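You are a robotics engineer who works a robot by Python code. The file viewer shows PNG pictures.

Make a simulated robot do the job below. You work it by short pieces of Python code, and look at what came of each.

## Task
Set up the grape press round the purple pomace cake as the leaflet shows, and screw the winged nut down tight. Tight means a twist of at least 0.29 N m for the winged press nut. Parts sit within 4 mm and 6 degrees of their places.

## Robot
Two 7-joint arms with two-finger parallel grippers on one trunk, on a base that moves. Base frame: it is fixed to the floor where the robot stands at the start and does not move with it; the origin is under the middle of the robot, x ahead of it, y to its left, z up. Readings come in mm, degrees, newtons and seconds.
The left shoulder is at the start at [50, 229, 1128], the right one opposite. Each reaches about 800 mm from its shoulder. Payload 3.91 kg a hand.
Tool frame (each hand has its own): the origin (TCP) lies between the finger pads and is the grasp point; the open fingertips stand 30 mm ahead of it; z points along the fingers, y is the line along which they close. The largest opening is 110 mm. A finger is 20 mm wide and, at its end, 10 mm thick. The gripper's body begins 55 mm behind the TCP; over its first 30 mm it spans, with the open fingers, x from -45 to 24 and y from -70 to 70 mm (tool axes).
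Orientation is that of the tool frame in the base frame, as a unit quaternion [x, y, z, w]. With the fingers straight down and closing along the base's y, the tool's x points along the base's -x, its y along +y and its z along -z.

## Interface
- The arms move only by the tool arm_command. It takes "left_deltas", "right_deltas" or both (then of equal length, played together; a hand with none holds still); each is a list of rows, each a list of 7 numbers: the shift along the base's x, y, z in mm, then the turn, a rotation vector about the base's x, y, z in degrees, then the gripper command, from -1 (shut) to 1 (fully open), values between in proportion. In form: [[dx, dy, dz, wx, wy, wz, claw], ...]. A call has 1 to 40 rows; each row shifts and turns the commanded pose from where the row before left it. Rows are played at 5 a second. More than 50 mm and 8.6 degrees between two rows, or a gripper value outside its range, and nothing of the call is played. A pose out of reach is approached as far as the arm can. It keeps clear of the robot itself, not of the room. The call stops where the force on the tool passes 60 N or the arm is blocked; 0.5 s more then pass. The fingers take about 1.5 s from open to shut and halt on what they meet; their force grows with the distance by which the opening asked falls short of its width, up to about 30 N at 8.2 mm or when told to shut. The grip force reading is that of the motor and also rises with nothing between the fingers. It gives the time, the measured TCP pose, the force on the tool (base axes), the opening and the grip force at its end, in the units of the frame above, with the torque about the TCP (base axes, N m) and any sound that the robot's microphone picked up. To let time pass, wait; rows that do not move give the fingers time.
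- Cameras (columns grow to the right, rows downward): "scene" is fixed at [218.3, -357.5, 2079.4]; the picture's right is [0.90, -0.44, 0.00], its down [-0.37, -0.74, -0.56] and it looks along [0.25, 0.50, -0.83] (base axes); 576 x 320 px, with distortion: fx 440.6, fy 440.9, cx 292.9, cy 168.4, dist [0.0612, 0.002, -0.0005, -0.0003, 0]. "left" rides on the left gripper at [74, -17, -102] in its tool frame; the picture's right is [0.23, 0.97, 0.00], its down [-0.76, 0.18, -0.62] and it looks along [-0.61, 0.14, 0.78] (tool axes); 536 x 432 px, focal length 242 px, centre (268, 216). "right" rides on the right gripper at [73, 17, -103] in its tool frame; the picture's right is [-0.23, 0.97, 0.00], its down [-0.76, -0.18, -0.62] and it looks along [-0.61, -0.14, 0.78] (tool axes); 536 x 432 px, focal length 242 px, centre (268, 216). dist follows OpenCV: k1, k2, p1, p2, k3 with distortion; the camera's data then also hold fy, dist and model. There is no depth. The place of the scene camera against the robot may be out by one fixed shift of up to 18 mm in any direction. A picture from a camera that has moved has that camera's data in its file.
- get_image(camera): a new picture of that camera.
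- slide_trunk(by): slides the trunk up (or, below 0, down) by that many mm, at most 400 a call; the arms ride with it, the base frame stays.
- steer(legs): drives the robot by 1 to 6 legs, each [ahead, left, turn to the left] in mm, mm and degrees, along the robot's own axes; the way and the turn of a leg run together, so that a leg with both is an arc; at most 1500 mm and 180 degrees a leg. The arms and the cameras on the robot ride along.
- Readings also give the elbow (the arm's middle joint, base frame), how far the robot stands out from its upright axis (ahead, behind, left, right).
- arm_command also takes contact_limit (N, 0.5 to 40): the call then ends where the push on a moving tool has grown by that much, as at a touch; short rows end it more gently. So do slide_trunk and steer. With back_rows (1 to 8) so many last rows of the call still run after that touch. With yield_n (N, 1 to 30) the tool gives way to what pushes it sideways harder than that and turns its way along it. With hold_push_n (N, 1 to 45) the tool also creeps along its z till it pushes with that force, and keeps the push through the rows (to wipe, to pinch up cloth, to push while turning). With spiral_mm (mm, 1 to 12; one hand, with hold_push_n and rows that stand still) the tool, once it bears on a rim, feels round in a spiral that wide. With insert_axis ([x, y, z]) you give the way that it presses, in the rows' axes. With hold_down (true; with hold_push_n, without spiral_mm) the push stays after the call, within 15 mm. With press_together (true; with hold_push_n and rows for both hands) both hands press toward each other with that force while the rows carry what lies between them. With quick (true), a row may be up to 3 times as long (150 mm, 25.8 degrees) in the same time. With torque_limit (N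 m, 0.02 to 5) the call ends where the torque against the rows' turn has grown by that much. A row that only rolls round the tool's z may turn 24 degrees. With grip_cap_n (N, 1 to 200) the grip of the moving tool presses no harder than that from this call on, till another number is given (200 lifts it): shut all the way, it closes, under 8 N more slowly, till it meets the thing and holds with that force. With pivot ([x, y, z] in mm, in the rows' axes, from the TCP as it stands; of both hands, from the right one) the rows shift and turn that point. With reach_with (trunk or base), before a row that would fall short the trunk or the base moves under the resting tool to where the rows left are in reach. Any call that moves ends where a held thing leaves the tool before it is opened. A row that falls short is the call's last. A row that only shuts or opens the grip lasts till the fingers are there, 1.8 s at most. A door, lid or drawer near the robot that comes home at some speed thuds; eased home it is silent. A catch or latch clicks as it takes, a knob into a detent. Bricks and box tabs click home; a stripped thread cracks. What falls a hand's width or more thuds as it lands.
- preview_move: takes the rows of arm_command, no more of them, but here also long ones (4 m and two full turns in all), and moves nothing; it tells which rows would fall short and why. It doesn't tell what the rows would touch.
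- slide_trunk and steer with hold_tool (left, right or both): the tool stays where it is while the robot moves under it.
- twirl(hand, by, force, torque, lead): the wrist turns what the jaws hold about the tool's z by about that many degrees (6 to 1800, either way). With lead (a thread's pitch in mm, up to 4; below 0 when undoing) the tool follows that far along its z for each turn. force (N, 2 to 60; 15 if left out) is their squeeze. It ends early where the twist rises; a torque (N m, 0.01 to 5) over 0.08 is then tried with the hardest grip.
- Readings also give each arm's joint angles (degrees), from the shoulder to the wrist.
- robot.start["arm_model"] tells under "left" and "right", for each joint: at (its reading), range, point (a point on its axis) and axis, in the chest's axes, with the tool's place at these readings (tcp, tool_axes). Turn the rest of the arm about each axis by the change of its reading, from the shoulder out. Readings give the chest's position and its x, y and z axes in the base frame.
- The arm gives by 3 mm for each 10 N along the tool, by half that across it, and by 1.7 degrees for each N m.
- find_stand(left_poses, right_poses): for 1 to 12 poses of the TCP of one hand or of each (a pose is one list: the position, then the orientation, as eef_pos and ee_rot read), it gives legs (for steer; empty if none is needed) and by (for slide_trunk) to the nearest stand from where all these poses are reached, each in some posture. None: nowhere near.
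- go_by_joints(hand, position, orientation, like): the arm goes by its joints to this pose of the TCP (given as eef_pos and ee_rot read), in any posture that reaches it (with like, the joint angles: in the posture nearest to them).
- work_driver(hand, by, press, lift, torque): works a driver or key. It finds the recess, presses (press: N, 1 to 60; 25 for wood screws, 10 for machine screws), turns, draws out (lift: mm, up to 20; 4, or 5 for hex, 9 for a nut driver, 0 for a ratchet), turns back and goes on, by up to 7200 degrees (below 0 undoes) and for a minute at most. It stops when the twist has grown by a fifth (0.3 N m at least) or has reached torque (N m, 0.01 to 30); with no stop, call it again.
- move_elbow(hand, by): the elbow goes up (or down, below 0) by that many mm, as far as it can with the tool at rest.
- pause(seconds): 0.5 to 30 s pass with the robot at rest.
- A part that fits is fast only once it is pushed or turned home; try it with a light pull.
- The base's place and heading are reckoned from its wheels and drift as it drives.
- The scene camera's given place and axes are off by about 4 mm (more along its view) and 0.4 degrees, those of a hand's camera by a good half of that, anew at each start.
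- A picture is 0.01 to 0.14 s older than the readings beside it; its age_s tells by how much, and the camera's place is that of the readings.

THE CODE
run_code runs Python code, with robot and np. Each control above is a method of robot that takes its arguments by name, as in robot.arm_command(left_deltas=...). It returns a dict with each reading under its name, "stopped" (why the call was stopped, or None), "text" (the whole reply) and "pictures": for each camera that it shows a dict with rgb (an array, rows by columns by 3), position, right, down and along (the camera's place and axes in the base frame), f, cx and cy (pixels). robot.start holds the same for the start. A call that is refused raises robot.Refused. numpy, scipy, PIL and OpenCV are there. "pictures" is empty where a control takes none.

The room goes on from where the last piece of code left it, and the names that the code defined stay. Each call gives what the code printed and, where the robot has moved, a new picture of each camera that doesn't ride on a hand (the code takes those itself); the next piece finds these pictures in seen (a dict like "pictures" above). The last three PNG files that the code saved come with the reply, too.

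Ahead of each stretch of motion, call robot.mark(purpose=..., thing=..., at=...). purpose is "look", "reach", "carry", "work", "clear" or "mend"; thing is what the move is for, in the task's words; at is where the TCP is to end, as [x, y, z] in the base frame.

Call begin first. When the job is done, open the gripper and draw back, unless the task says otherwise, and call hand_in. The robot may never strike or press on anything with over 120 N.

Request:
begin()

```text
The code runs in /workdir/runs/start0.
clock: 0.0
left_eef_pos: [311.0, 317.9, 1156.1]
left_ee_rot: [0.0, 1.0, -0.001, 0.001]
left_contact_force: [0.1, -0.6, 0.0]
left_wrist_torque: [0.04, 0.02, -0.02]
left_grip_width: 110.0
left_grip_force: 0.0
left_joint angles: [2.2, 123.8, 24.8, 117.4, 132.2, -94.8, 36.3]
left_elbow: [61.9, 480.6, 1306.3]
right_eef_pos: [287.0, 24.6, 1205.8]
right_ee_rot: [0.0, 1.0, 0.0, 0.0]
right_contact_force: [-0.3, 0.6, 0.1]
right_wrist_torque: [0.0, 0.02, 0.02]
right_grip_width: 110.0
right_grip_force: 0.0
right_joint angles: [114.7, 5.9, -63.3, 95.7, -59.9, 113.7, -77.7]
right_elbow: [330.0, -242.6, 1265.7]
trunk travel left (down, up): [-348.0, 155.0]
robot x, y, heading: [-0.6, 0.6, 0.0]
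stands out: [393.0, 295.0, 557.0, 301.0]
chest position: [0.3, 0.1, 1128.3]
chest axes: [[1.0, 0.0, 0.0], [0.0, 1.0, 0.0], [0.0, 0.0, 1.0]]
at 0 s; pictures: scene
```

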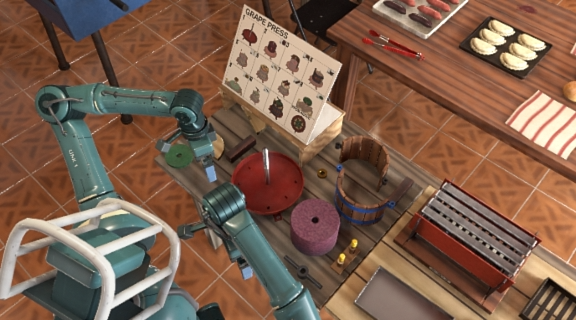

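```python
from PIL import Image
import numpy as np
print(robot.start.keys())
print(robot.start['arm_model'])
def save(p,name,scale=1,crop=None):
    im=Image.fromarray(np.asarray(p['rgb']).astype(np.uint8))
    if crop: im=im.crop(crop)
    if scale!=1: im=im.resize((int(im.width*scale),int(im.height*scale)),Image.LANCZOS)
    im.save(name)
S0=robot.get_image(camera='scene'); print(S0.keys())
L0=robot.get_image(camera='left');R0=robot.get_image(camera='right')
print(S0['text'])
for r,c in((S0,'scene'),(L0,'left'),(R0,'right')):
    p=r['pictures'][c]; print({k:v for k,v in p.items() if k!='rgb'})
save(S0['pictures']['scene'],'s.png',3);save(L0['pictures']['left'],'l.png',2);save(R0['pictures']['right'],'r.png',2)
```

```text
dict_keys(['stopped', 'text', 'clock', 'left_eef_pos', 'left_ee_rot', 'left_contact_force', 'left_wrist_torque', 'left_grip_width', 'left_grip_force', 'left_joint angles', 'left_elbow', 'right_eef_pos', 'right_ee_rot', 'right_contact_force', 'right_wrist_torque', 'right_grip_width', 'right_grip_force', 'right_joint angles', 'right_elbow', 'trunk travel left (down, up)', 'robot x, y, heading', 'stands out', 'chest position', 'chest axes', 'pictures', 'arm_model'])
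{'left': {'at': [2.18, 123.83, 24.76, 117.39, 132.23, -94.77, 36.26], 'range': [[-66.0, 170.0], [-23.0, 147.0], [-147.0, 147.0], [2.0, 144.0], [-164.0, 164.0], [-115.0, 115.0], [-172.0, 172.0]], 'point': [[50.0, 164.6, 0.0], [50.0, 229.0, 0.0], [48.0, 306.3, 51.7], [61.3, 481.8, 180.1], [146.3, 437.9, 201.5], [310.3, 317.7, 218.5], [310.3, 317.7, 163.5]], 'axis': [[0.0, -1.0, 0.0], [0.9993, 0.0, 0.0381], [0.0212, -0.8307, -0.5564], [0.4472, 0.5056, -0.7378], [-0.8037, 0.5891, -0.0834], [-0.5912, -0.8065, -0.0001], [-0.0003, 0.0001, 1.0]], 'slides': [False, False, False, False, False, False, False], 'tcp': [310.3, 317.7, 28.5], 'tool_axes': [[-1.0, -0.0004, -0.0003], [-0.0004, 1.0, -0.0001], [0.0003, -0.0001, -1.0]]}, 'right': {'at': [114.74, 5.85, -63.29, 95.75, -59.93, 113.72, -77.7], 'range': [[-66.0, 170.0], [-23.0, 147.0], [-147.0, 147.0], [2.0, 144.0], [-164.0, 164.0], [-115.0, 115.0], [-172.0, 172.0]], 'point': [[50.0, -164.6, 0.0], [50.0, -229.0, 0.0], [134.0, -238.5, 38.7], [328.0, -242.8, 138.0], [327.0, -157.2, 185.8], [287.1, 25.2, 267.9], [287.1, 25.2, 212.9]], 'axis': [[0.0, -1.0, 0.0], [0.4185, 0.0, -0.9082], [0.9035, -0.102, 0.4164], [-0.4155, -0.4472, 0.7921], [-0.1954, 0.8943, 0.4025], [-0.977, -0.2133, -0.0003], [0.0003, 0.0003, -1.0]], 'slides': [False, False, False, False, False, False, False], 'tcp': [287.2, 25.3, 77.9], 'tool_axes': [[-1.0, -0.0003, -0.0003], [-0.0003, 1.0, 0.0003], [0.0003, 0.0003, -1.0]]}}
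dict_keys(['stopped', 'text', 'taken', 'pictures'])
taken
{'position': array([ 218.3, -357.5, 2079.4]), 'right': array([ 0.8974, -0.4412,  0.    ]), 'down': array([-0.3661, -0.7446, -0.5582]), 'along': array([ 0.2463,  0.501 , -0.8297]), 'f': 440.6, 'cx': 292.9, 'cy': 168.4, 'fy': 440.9, 'dist': array([ 0.0612,  0.002 , -0.0005, -0.0003,  0.    ]), 'model': 'radial', 'age_s': 0.124}
{'position': array([ 236.9,  300.9, 1259.6]), 'right': array([-2.296e-01,  9.733e-01, -9.000e-04]), 'down': array([0.7609, 0.18  , 0.6235]), 'along': array([ 0.607 ,  0.1426, -0.7819]), 'f': 241.5, 'cx': 268.0, 'cy': 216.0, 'age_s': 0.025}
{'position': array([ 214.7,   42.6, 1308.2]), 'right': array([0.2253, 0.9743, 0.0016]), 'down': array([ 0.7618, -0.1773,  0.6232]), 'along': array([ 0.6074, -0.1392, -0.7821]), 'f': 241.5, 'cx': 268.0, 'cy': 216.0, 'age_s': 0.025}
at 0 s; pictures: s.png, l.png, r.png
```

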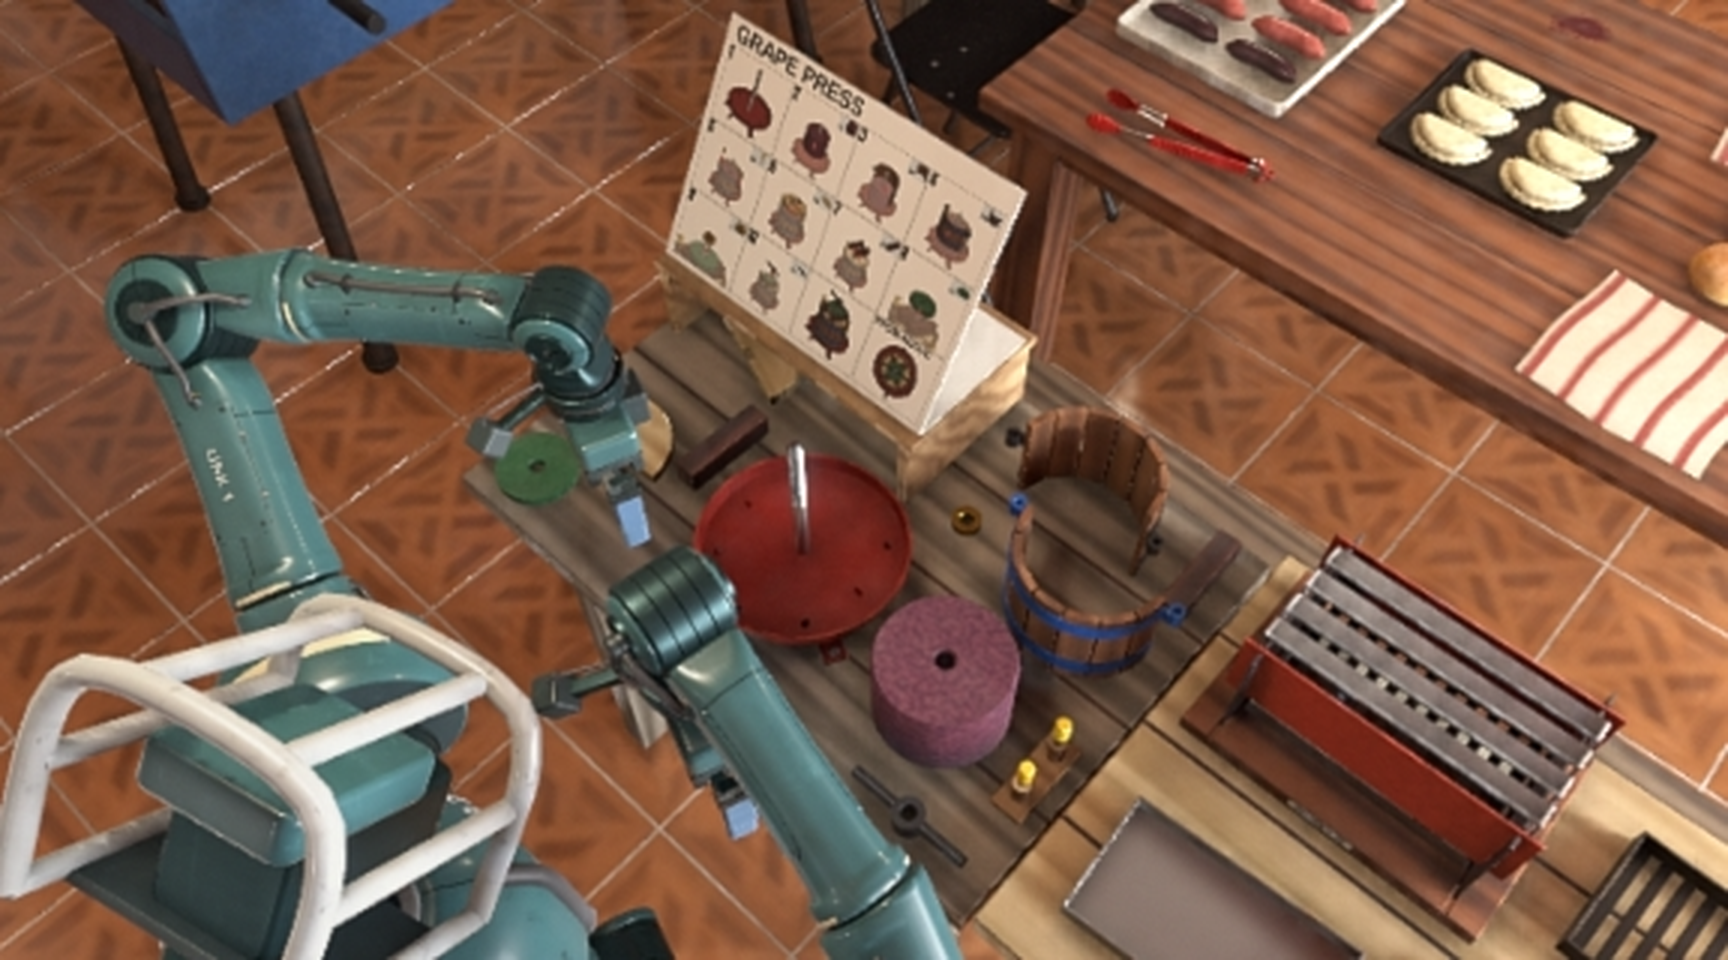

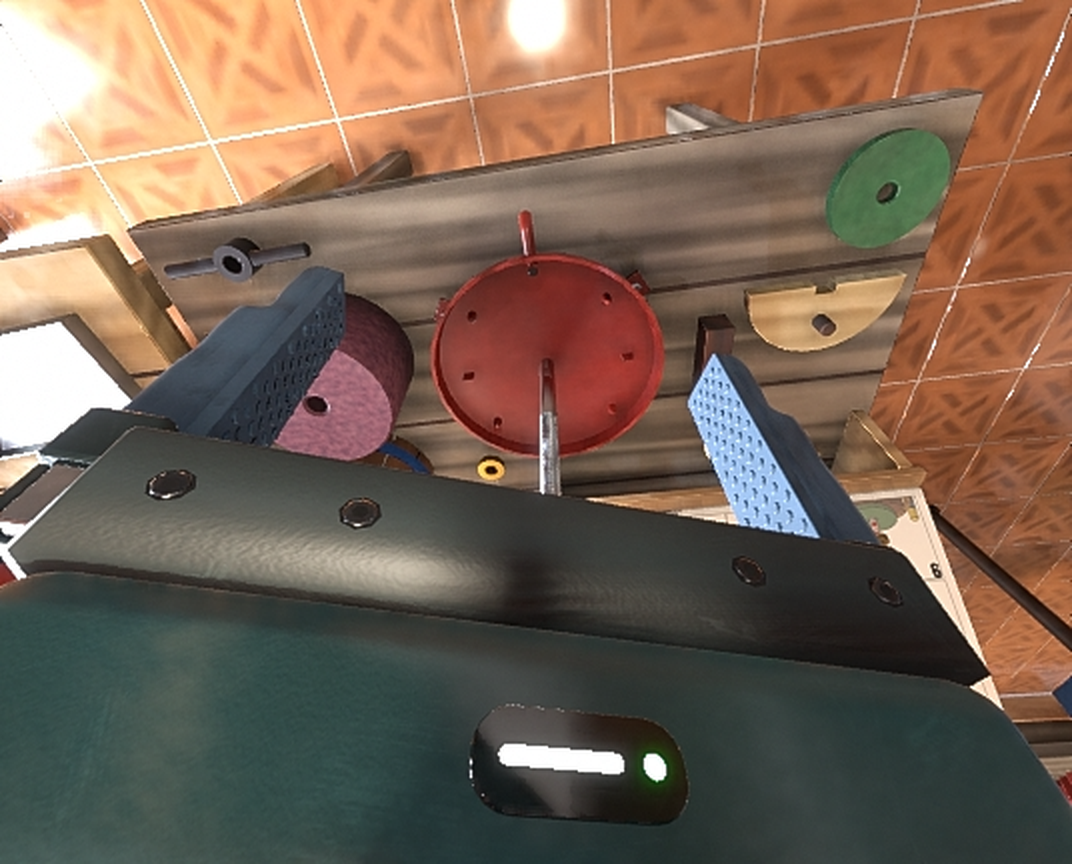

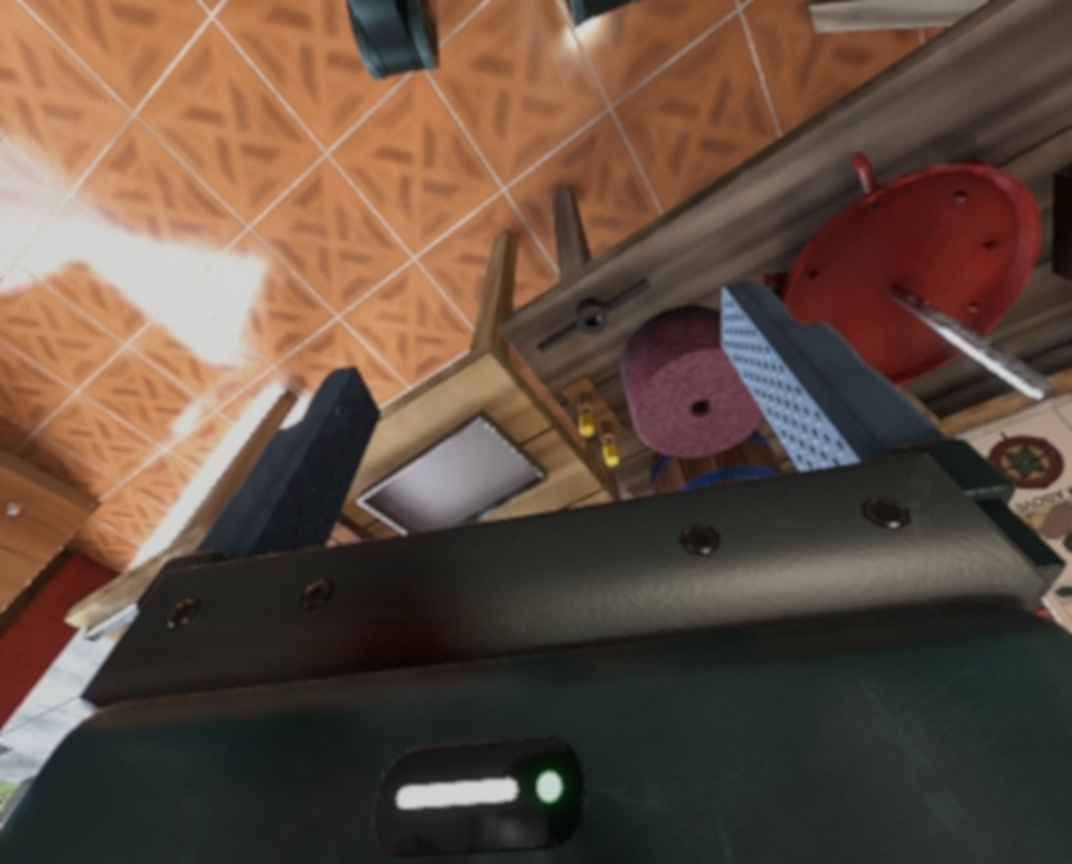

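```python
import cv2
def grab(c,n=1):
    ps=[robot.get_image(camera=c)['pictures'][c] for _ in range(n)]
    p=dict(ps[-1]); p['rgb']=np.mean([np.asarray(q['rgb'],float) for q in ps],0).round().astype(np.uint8); return p
S=grab('scene',12); L=grab('left',8); R=grab('right',8)
src=np.float32([[733,12],[1027,188],[922,436],[664,250]])/3
W,H=1400,1100
M=cv2.getPerspectiveTransform(src-0.5+0.5/3,np.float32([[0,0],[W,0],[W,H],[0,H]]))
Image.fromarray(cv2.warpPerspective(S['rgb'],M,(W,H),flags=cv2.INTER_CUBIC)).save('leaf.png')
save(S,'s1.png',8,(270,120,430,300))
save(S,'s2.png',8,(150,100,320,240))
```

```text
at 0 s; pictures: leaf.png, s1.png, s2.png
```

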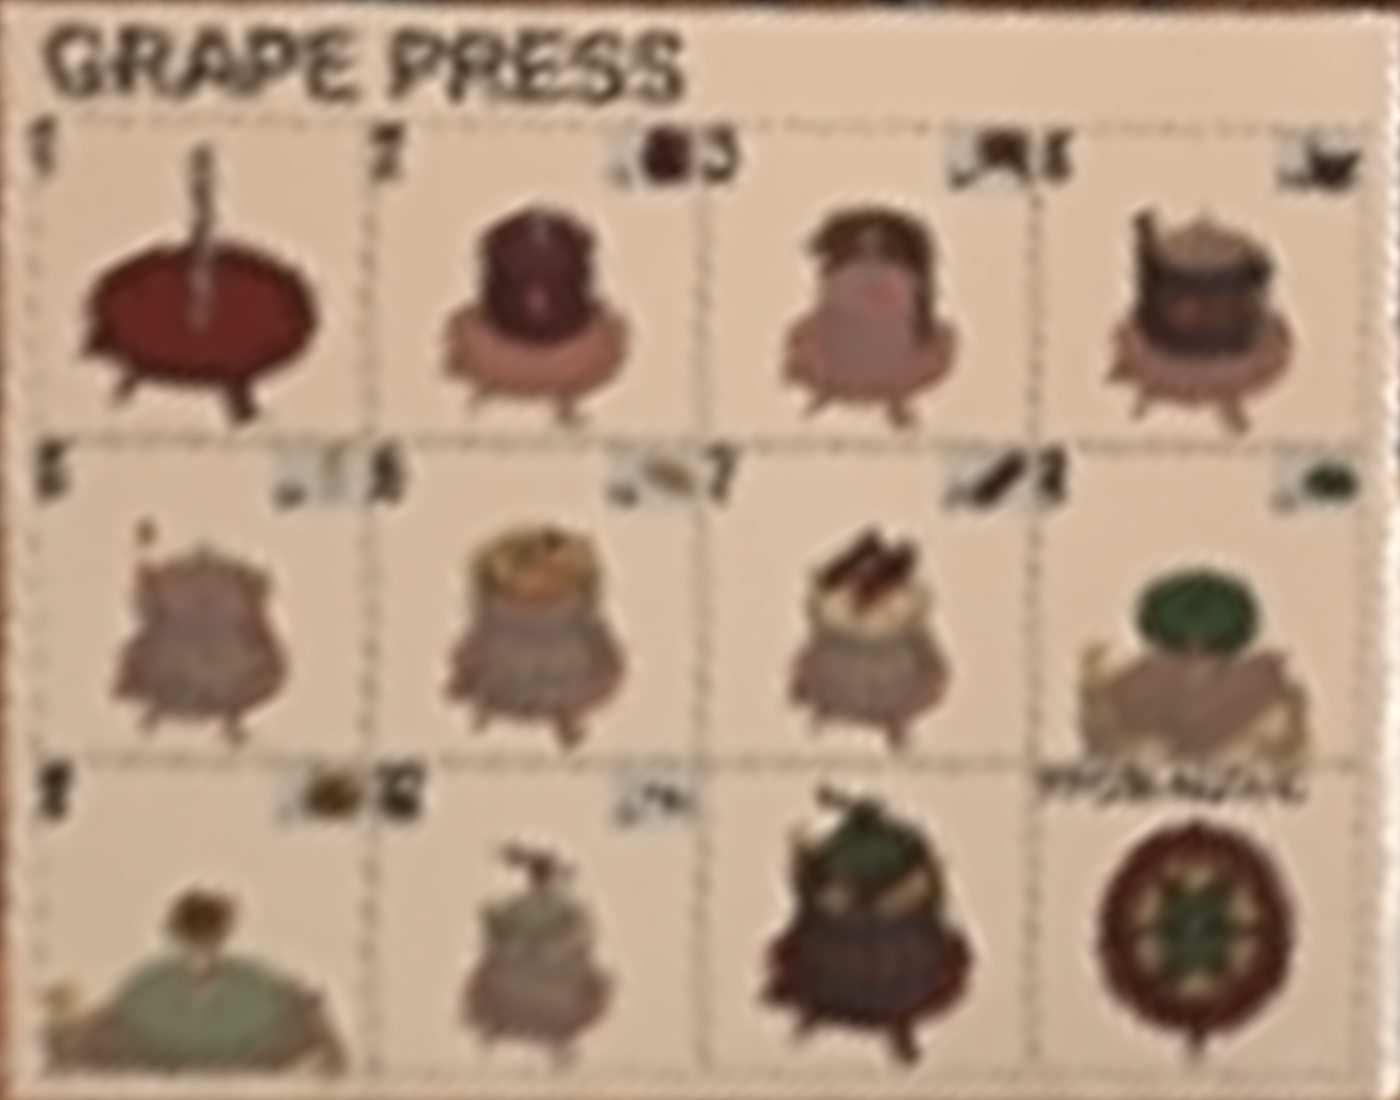

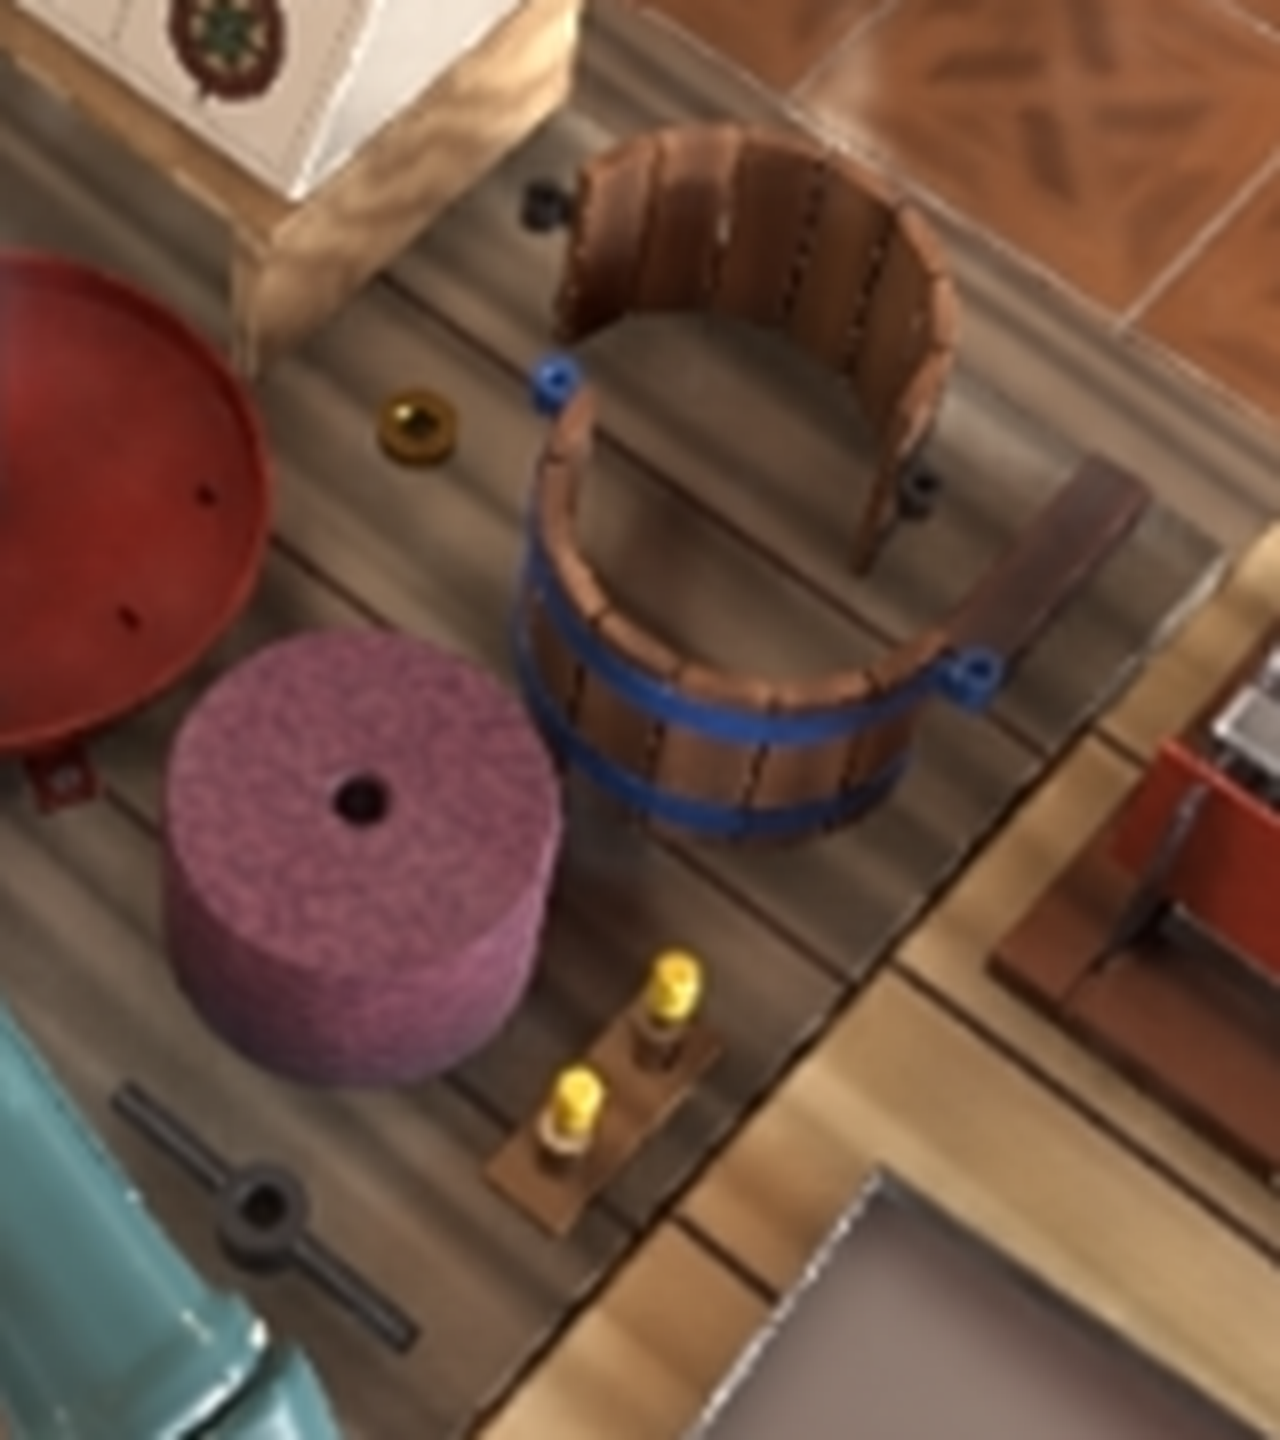

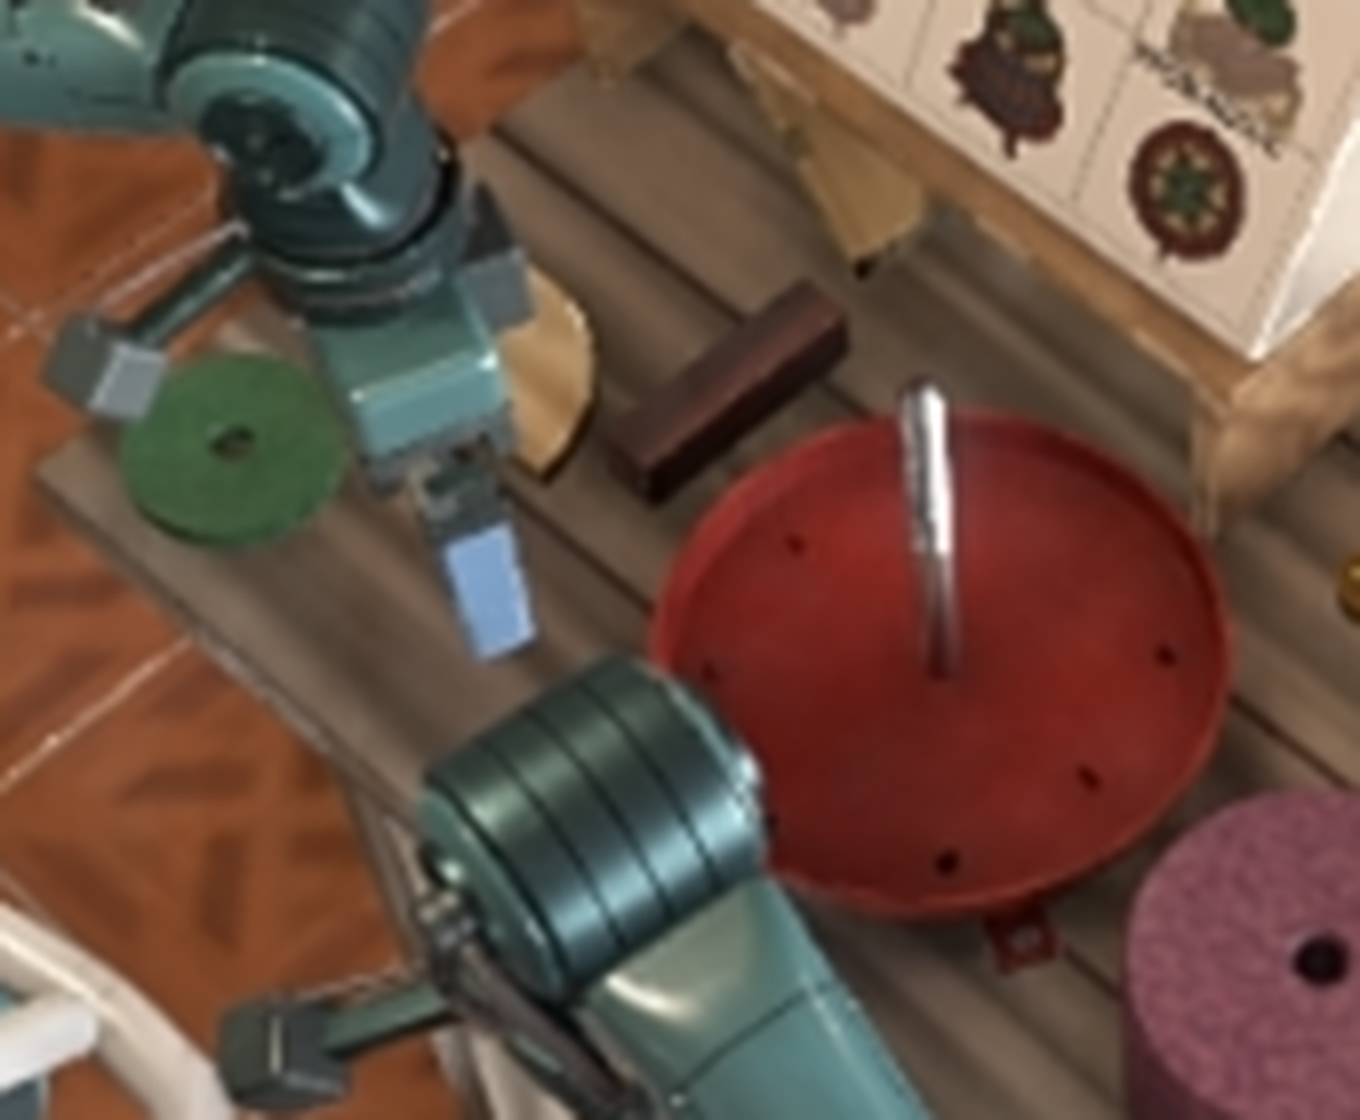

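```python
from scipy.spatial.transform import Rotation as Rot
from scipy.optimize import least_squares
np.set_printoptions(precision=2,suppress=True,linewidth=160)
def camR(p):
    M=np.array([p['right'],p['down'],p['along']],float); u,_,vt=np.linalg.svd(M); return u@vt
def proj(p,X):
    X=np.asarray(X,float); c=(X-p['position'])@camR(p).T
    x=c[...,0]/c[...,2]; y=c[...,1]/c[...,2]
    if 'dist' in p:
        k1,k2,p1,p2,k3=p['dist']; r2=x*x+y*y; d=1+k1*r2+k2*r2*r2+k3*r2**3
        x,y=x*d+2*p1*x*y+p2*(r2+2*x*x), y*d+p1*(r2+2*y*y)+2*p2*x*y
    return np.stack([p['f']*x+p['cx'],p.get('fy',p['f'])*y+p['cy']],-1)
def ray(p,uv):
    u,v=uv; x=(u-p['cx'])/p['f']; y=(v-p['cy'])/p.get('fy',p['f'])
    if 'dist' in p:
        k1,k2,p1,p2,k3=p['dist']; x0,y0=x,y
        for _ in range(20):
            r2=x*x+y*y; d=1+k1*r2+k2*r2*r2+k3*r2**3
            x,y=(x0-2*p1*x*y-p2*(r2+2*x*x))/d,(y0-p1*(r2+2*y*y)-2*p2*x*y)/d
    d=np.array([x,y,1.])@camR(p); return d/np.linalg.norm(d)
def onz(p,uv,z):
    d=ray(p,uv); o=np.array(p['position'],float); return o+d*(z-o[2])/d[2]
def tri(*obs):
    A=np.zeros((3,3));b=np.zeros(3)
    for p,uv in obs:
        d=ray(p,uv);P=np.eye(3)-np.outer(d,d);A+=P;b+=P@p['position']
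    X=np.linalg.solve(A,b); return X,[np.round(proj(p,X)-uv,1) for p,uv in obs]
A=np.array
s1=lambda u,v:A([270+u/8,120+v/8]); s2=lambda u,v:A([150+u/8,100+v/8]); h=lambda u,v:A([u/2,v/2])
print('cake hole',tri((S,s1(361,800)),(L,h(316,404)),(R,h(701,406))))
print('cake hole LR',tri((L,h(316,404)),(R,h(701,406))))
print('nut',tri((S,s1(262,1205)),(L,h(232,263)),(R,h(592,319))))
print('nut LR',tri((L,h(232,263)),(R,h(592,319))))
print('green',tri((S,s2(232,440)),(L,h(887,192))))
print('washer',tri((S,s1(418,422)),(L,h(490,468))))
print('spindle base',tri((S,s2(940,665)),(L,h(547,362)),(R,h(897,291))))
print('spindle top',tri((S,s2(924,390)),(R,h(1043,390))))
print('pin1',tri((S,s1(580,1085)),(R,h(588,431))))
print('pin2',tri((S,s1(676,970)),(R,h(613,461))))
print('peg',tri((S,s2(947,860)),(L,h(472,316)),(R,h(814,273))))
print('peg',tri((S,s2(795,543)),(L,h(628,356)),(R,h(991,244))))
save(L,'l.png',5,(200,90,490,270));save(R,'r.png',5,(250,60,536,260))
```

```text
cake hole (array([547.82, 156.39, 885.05]), [array([0.7, 2.7]), array([-0.9,  2. ]), array([ 4., -1.])])
cake hole LR (array([558.72, 151.71, 868.84]), [array([-0.2,  1.1]), array([-0.2, -1. ])])
nut (array([457.21,  58.42, 811.85]), [array([0.5, 1.9]), array([-1.9,  1.1]), array([ 3.4, -1.2])])
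nut LR (array([465.97,  51.08, 792.03]), [array([-0.1,  1. ]), array([-0.1, -0.8])])
green (array([ 249.75,  439.62, 1061.35]), [array([-0.5,  0.4]), array([-0.6,  2.5])])
washer (array([676.  , 346.5 , 798.19]), [array([-0.5,  2.4]), array([1.6, 2.8])])
spindle base (array([486.47, 370.79, 828.33]), [array([1.2, 2.7]), array([-0.1,  2.8]), array([ 5.1, -2.8])])
spindle top (array([ 497.81,  382.33, 1004.01]), [array([2.4, 2.1]), array([ 9.1, -1.7])])
pin1 (array([566.66,  27.73, 876.31]), [array([-0.2,  1.8]), array([2. , 1.2])])
pin2 (array([621.28,  50.7 , 874.59]), [array([-0.1,  2.1]), array([2.3, 1.2])])
peg (array([450.85, 286.56, 827.49]), [array([1.1, 2.6]), array([-0.5,  1.4]), array([ 5.3, -1.5])])
peg (array([457.21, 450.32, 829.69]), [array([1.8, 3.1]), array([0.8, 1.8]), array([ 6.9, -2.5])])
at 0 s; pictures: l.png, r.png
```

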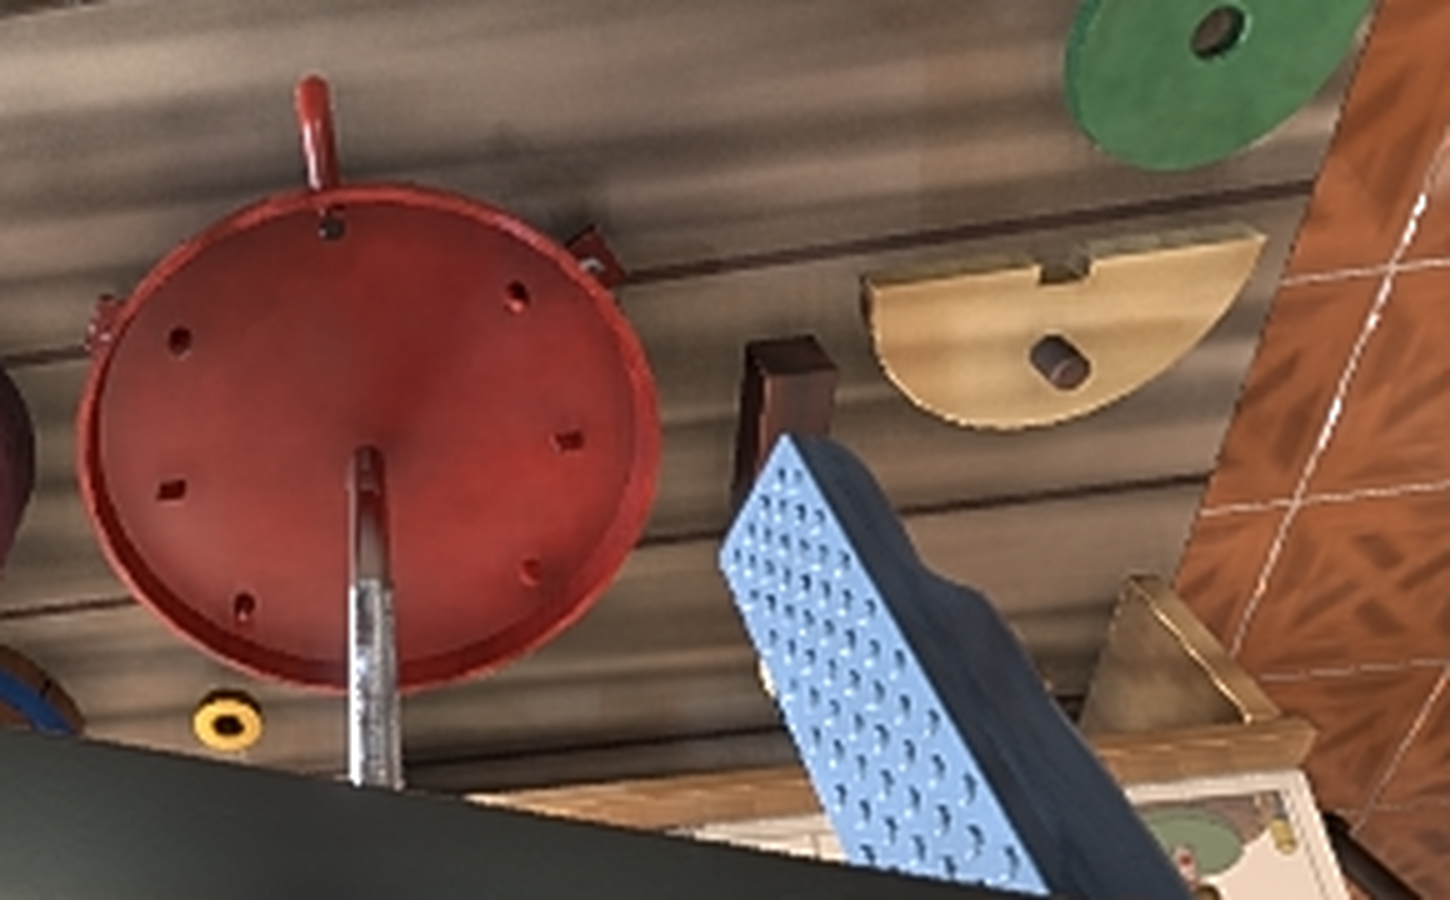

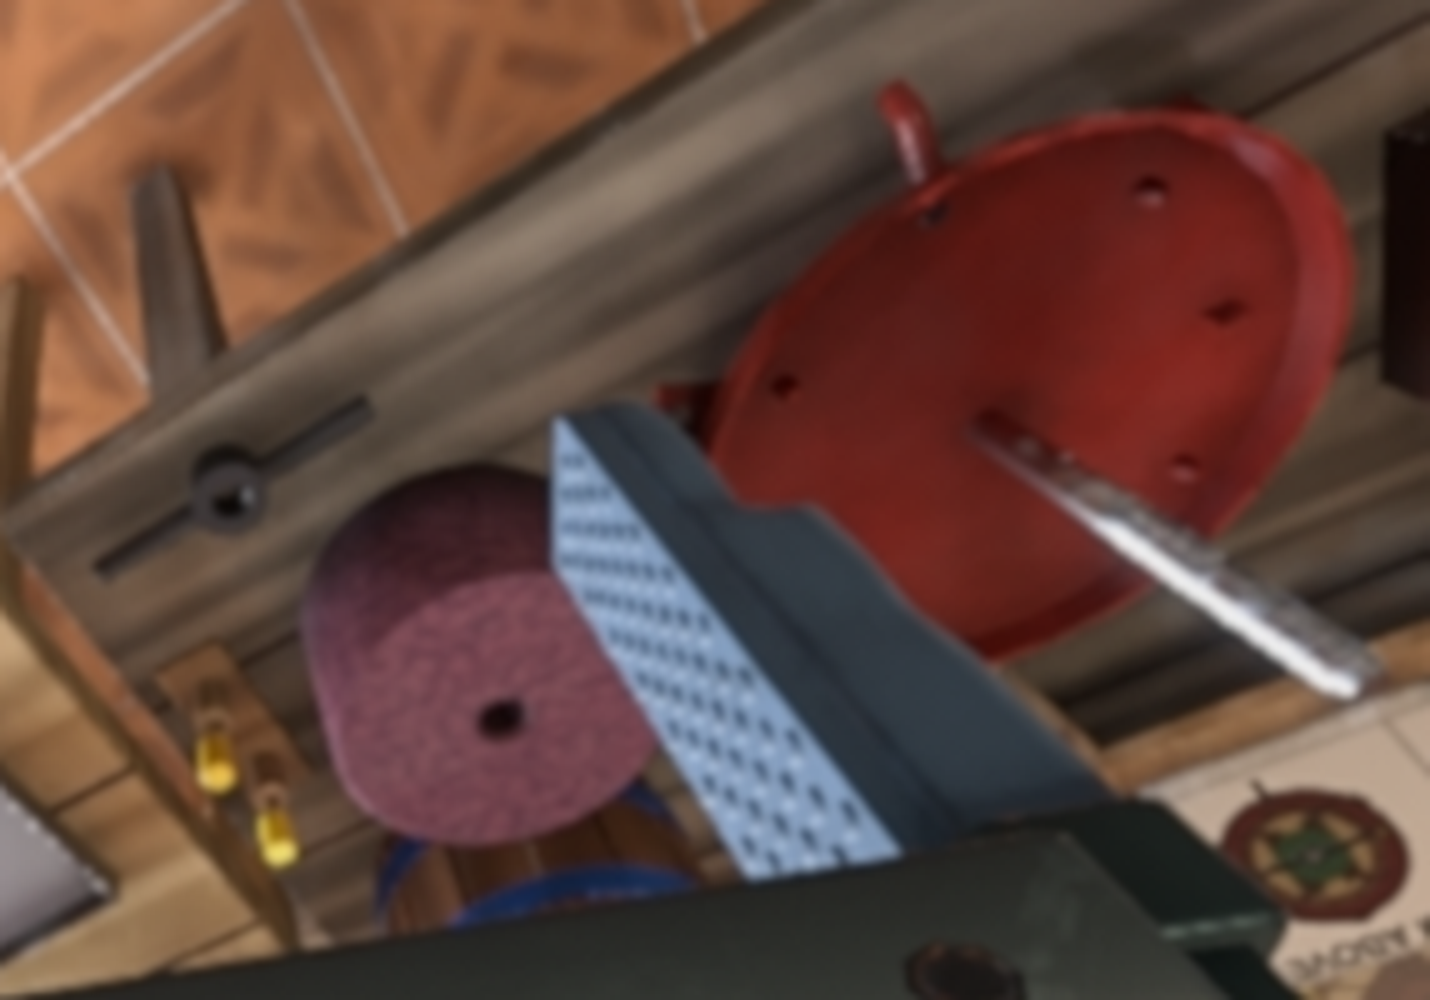

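```python
S['cam']='scene';L['cam']='left';R['cam']='right'
CORR={c:np.zeros(6) for c in('scene','left','right')}
def corr(p,c=None):
    c=CORR[p['cam']] if c is None else c
    M=camR(p); q=dict(p); q['position']=A(p['position'],float)+c[:3]@M
    M2=Rot.from_rotvec(np.radians(c[3:])).as_matrix()@M
    q['right'],q['down'],q['along']=M2; return q
OBS={'cakehole':[(S,s1(361,800)),(L,h(316,404)),(R,(250+501/5,60+718/5))],
'nut':[(S,s1(262,1205)),(L,h(232,263)),(R,(250+231/5,60+500/5))],
'washer':[(S,s1(418,422)),(L,(200+227/5,90+724/5))],
'green':[(S,s2(232,440)),(L,(200+1219/5,90+33/5))],
'pegA':[(S,s2(947,861)),(L,(200+180/5,90+340/5)),(R,(250+785/5,60+384/5))],
'pegB':[(S,s2(1089,777)),(L,(200+172/5,90+490/5))],
'pegC':[(S,s2(1165,655)),(L,(200+244/5,90+606/5))],
'pegE':[(S,s2(795,543)),(L,(200+568/5,90+439/5)),(R,(250+1225/5,60+312/5))],
'pegD':[(L,(200+530/5,90+571/5)),(R,(250+1186/5,60+466/5))],
'pegF':[(S,s2(709,671)),(L,(200+516/5,90+296/5)),(R,(250+1151/5,60+190/5))],
'pin1':[(S,s1(580,1085)),(R,(250+217/5,60+776/5))],
'pin2':[(S,s1(676,970)),(R,(250+281/5,60+851/5))],
'sptop':[(S,s2(924,392)),(R,(250+1355/5,60+676/5))],
'corner':[(S,(954/3,928/3)),(L,h(130,229)),(R,h(499,329))],
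'above':[(S,s2(1187,190)),(R,(250+1314/5,60+853/5))],
}
def BA(OBS,sig={'scene':0.4,'left':0.5,'right':0.6}):
    names=list(OBS); X0=[tri(*[(corr(p),A(uv)) for p,uv in OBS[n]])[0] for n in names]
    cams=list(CORR); pri={'scene':A([10,10,12,.4,.4,.4]),'left':A([2,2,3,.22,.22,.22]),'right':A([2,2,3,.22,.22,.22])}
    def f(x):
        C={c:x[6*i:6*i+6] for i,c in enumerate(cams)}; r=[C[c]/pri[c] for c in cams]; cache={}
        for j,n in enumerate(names):
            X=x[18+3*j:21+3*j]
            for p,uv in OBS[n]:
                if id(p) not in cache: cache[id(p)]=corr(p,C[p['cam']])
                r.append((proj(cache[id(p)],X)-uv)/sig[p['cam']])
        return np.concatenate(r)
    s=least_squares(f,np.concatenate([CORR[c] for c in cams]+X0),loss='soft_l1',f_scale=2)
    for i,c in enumerate(cams): CORR[c]=s.x[6*i:6*i+6]; print(c,CORR[c])
    P={}
    for j,n in enumerate(names):
        P[n]=s.x[18+3*j:21+3*j]; print(n,P[n],[np.round(proj(corr(p),P[n])-uv,1).tolist() for p,uv in OBS[n]])
    return P
del OBS['green']
P=BA(OBS)
def topview(p,z,x0,x1,y0,y1,s,grid=50):
    ys=y1-(np.arange(int((y1-y0)*s))+.5)/s; xs=x1-(np.arange(int((x1-x0)*s))+.5)/s
    Y,X=np.meshgrid(ys,xs); uv=proj(corr(p),np.stack([X,Y,np.full_like(X,z)],-1)).astype(np.float32)-.5
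    im=cv2.remap(p['rgb'],uv[...,0],uv[...,1],cv2.INTER_CUBIC); ov=im.copy()
    for x in range(int(np.ceil(x0/grid)*grid),int(x1)+1,grid):
        v=int((x1-x)*s); cv2.line(ov,(0,v),(im.shape[1],v),(0,255,255),1); cv2.putText(im,str(x),(2,v-2),0,.5,(255,255,0),1);cv2.putText(ov,str(x),(2,v-2),0,.5,(255,255,0),1)
    for y in range(int(np.ceil(y0/grid)*grid),int(y1)+1,grid):
        u=int((y1-y)*s); cv2.line(ov,(u,0),(u,im.shape[0]),(0,255,255),1); cv2.putText(im,str(y),(u+2,14),0,.5,(255,255,0),1);cv2.putText(ov,str(y),(u+2,14),0,.5,(255,255,0),1)
    return Image.fromarray(cv2.addWeighted(im,.7,ov,.3,0))
topview(S,785,200,1000,-150,850,1.4).save('t1.png')
topview(L,785,200,1000,-150,850,1.4).save('t2.png')
```

```text
scene [ 5.88 10.65  2.07  0.17 -0.32  0.18]
left [ 0.2   1.28 -1.03  0.08  0.09 -0.05]
right [-0.15 -1.09  0.56 -0.15 -0.03  0.14]
cakehole [558.74 151.23 869.26] [[-0.1, 0.2], [0.1, 0.3], [-0.0, -0.1]]
nut [466.17  50.74 792.92] [[-0.5, 0.3], [0.1, 0.6], [-0.3, 0.1]]
washer [694.23 344.06 776.12] [[-0.0, 0.2], [0.1, 0.2]]
pegA [460.69 286.39 805.07] [[-0.3, 0.1], [0.1, 0.0], [-0.2, 0.4]]
pegB [529.16 293.36 810.23] [[-0.0, 0.1], [0.0, 0.1]]
pegC [585.36 335.04 808.33] [[0.1, -0.3], [-0.2, -0.3]]
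pegE [466.21 453.76 809.18] [[0.0, 0.1], [0.0, 0.2], [0.0, -0.2]]
pegD [535.73 460.49 808.54] [[-0.0, 0.0], [-0.0, -0.0]]
pegF [410.27 411.72 807.94] [[0.4, -0.3], [-0.2, -0.2], [0.1, -0.3]]
pin1 [583.86  22.78 844.68] [[-0.0, 0.3], [0.4, 0.3]]
pin2 [639.36  46.87 844.73] [[-0.0, 0.2], [0.4, 0.2]]
sptop [499.78 373.87 998.18] [[-0.2, -0.2], [-0.2, 0.1]]
corner [467.66 -62.11 757.8 ] [[1.7, -0.9], [-0.1, -0.8], [0.1, -0.6]]
above [660.02 468.7  928.36] [[-0.0, -0.0], [-0.0, 0.0]]
at 0 s; pictures: t1.png, t2.png
```

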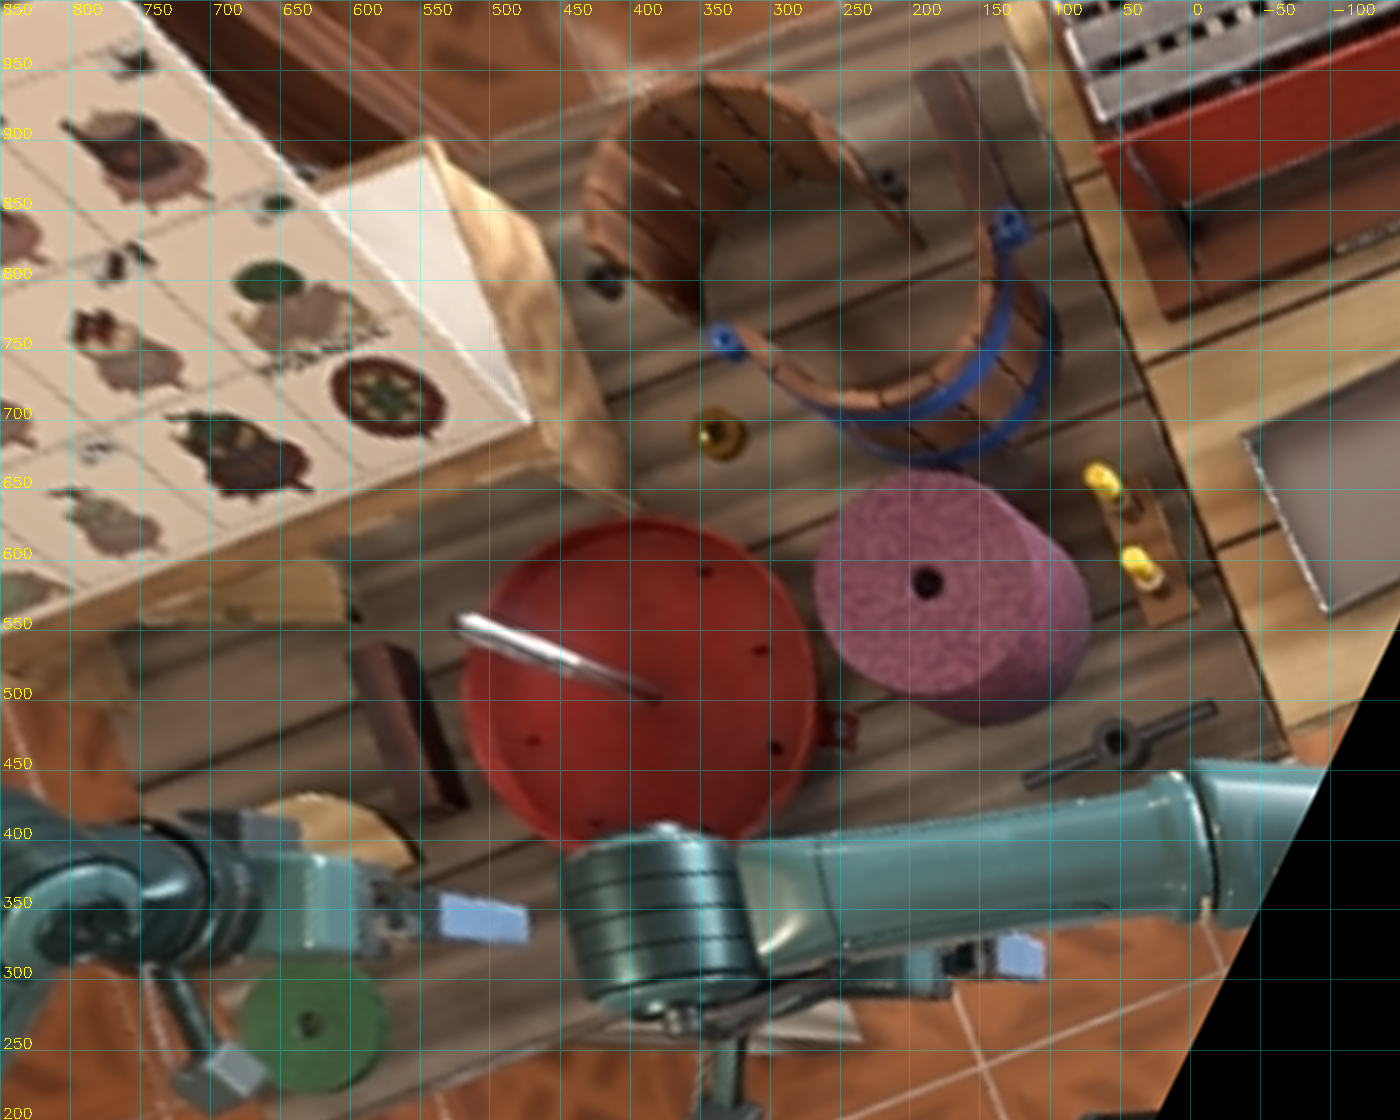

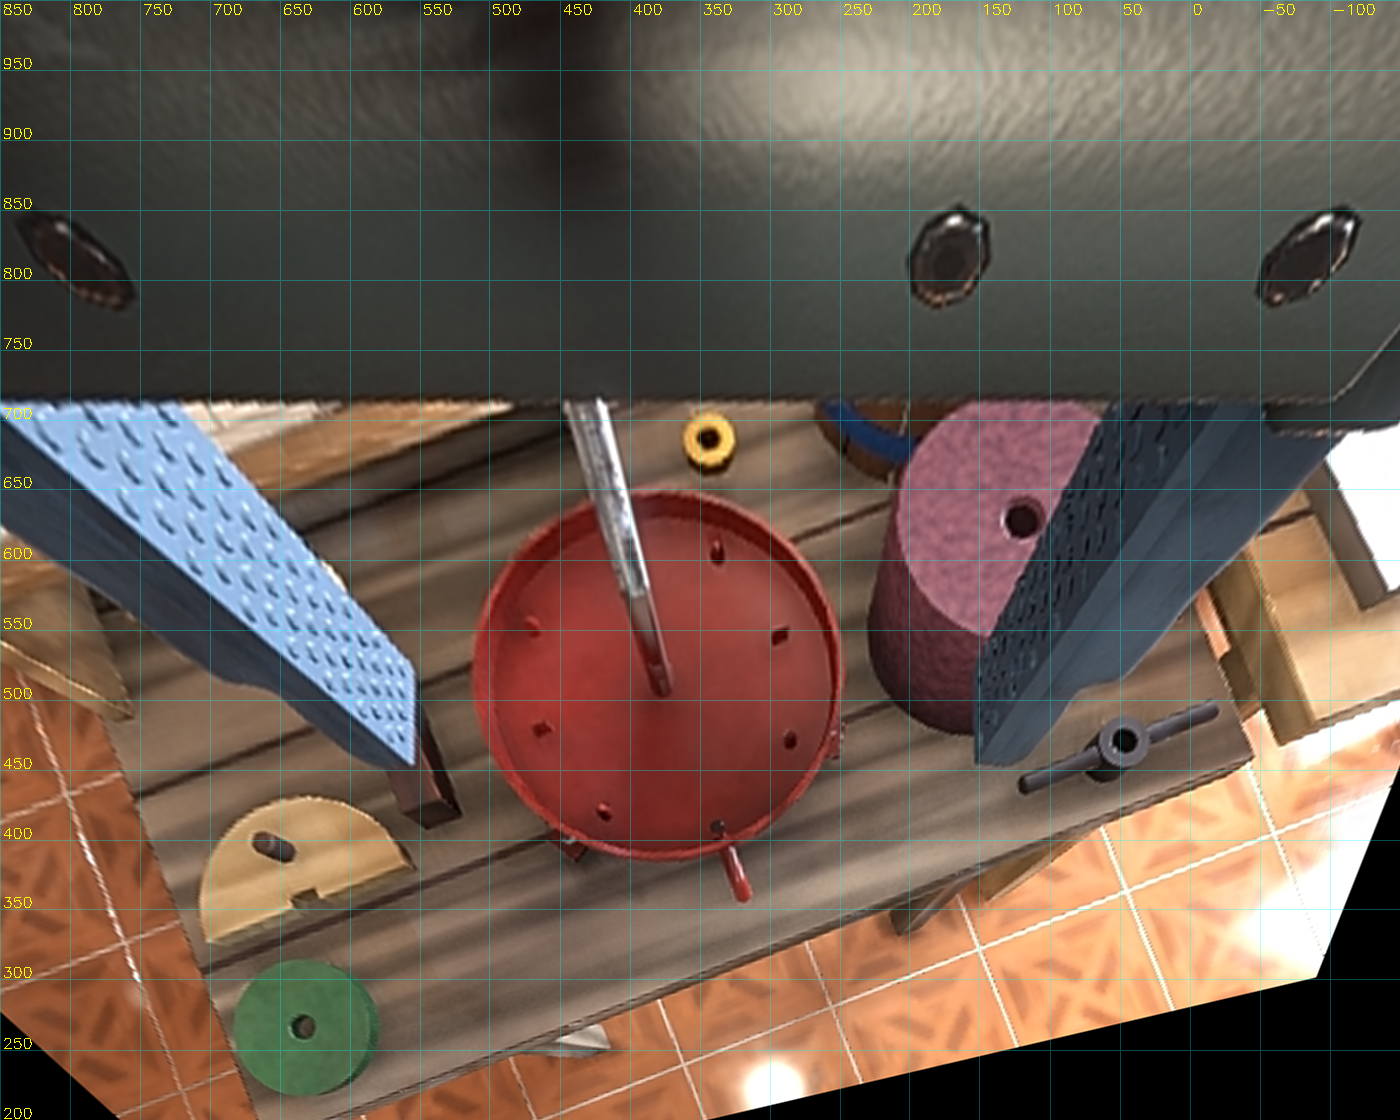

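```python
ims=[topview(p,0,-400,1000,-600,1000,0.55,100) for p in (S,L,R)]
for i,im in enumerate(ims): im.save(f't{i}.png')
print(P)
th=np.radians(21)
def downq(yaw,tilt=0):
    return (Rot.from_euler('z',yaw,degrees=True)*Rot.from_euler('y',180-tilt,degrees=True)).as_quat().tolist()
print(robot.find_stand(right_poses=[[885,300,870]+downq(21),[500,374,1100]+downq(21)]))
print(robot.find_stand(right_poses=[[900,160,800]+downq(21,30),[500,374,1100]+downq(21)]))
```

```text
{'cakehole': array([558.74, 151.23, 869.26]), 'nut': array([466.17,  50.74, 792.92]), 'washer': array([694.23, 344.06, 776.12]), 'pegA': array([460.69, 286.39, 805.07]), 'pegB': array([529.16, 293.36, 810.23]), 'pegC': array([585.36, 335.04, 808.33]), 'pegE': array([466.21, 453.76, 809.18]), 'pegD': array([535.73, 460.49, 808.54]), 'pegF': array([410.27, 411.72, 807.94]), 'pin1': array([583.86,  22.78, 844.68]), 'pin2': array([639.36,  46.87, 844.73]), 'sptop': array([499.78, 373.87, 998.18]), 'corner': array([467.66, -62.11, 757.8 ]), 'above': array([660.02, 468.7 , 928.36])}
{'stopped': None, 'text': 'legs: [[150.0, 150.0, 0.0], [0.0, 0.0, 90.0]]\nby: -100.0', 'legs': [[150.0, 150.0, 0.0], [0.0, 0.0, 90.0]], 'by': -100.0, 'pictures': {}}
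{'stopped': None, 'text': 'legs: [[150.0, 75.0, 0.0], [0.0, 0.0, 60.0]]\nby: -100.0', 'legs': [[150.0, 75.0, 0.0], [0.0, 0.0, 60.0]], 'by': -100.0, 'pictures': {}}
at 0 s; pictures: scene, t0.png, t1.png, t2.png
```

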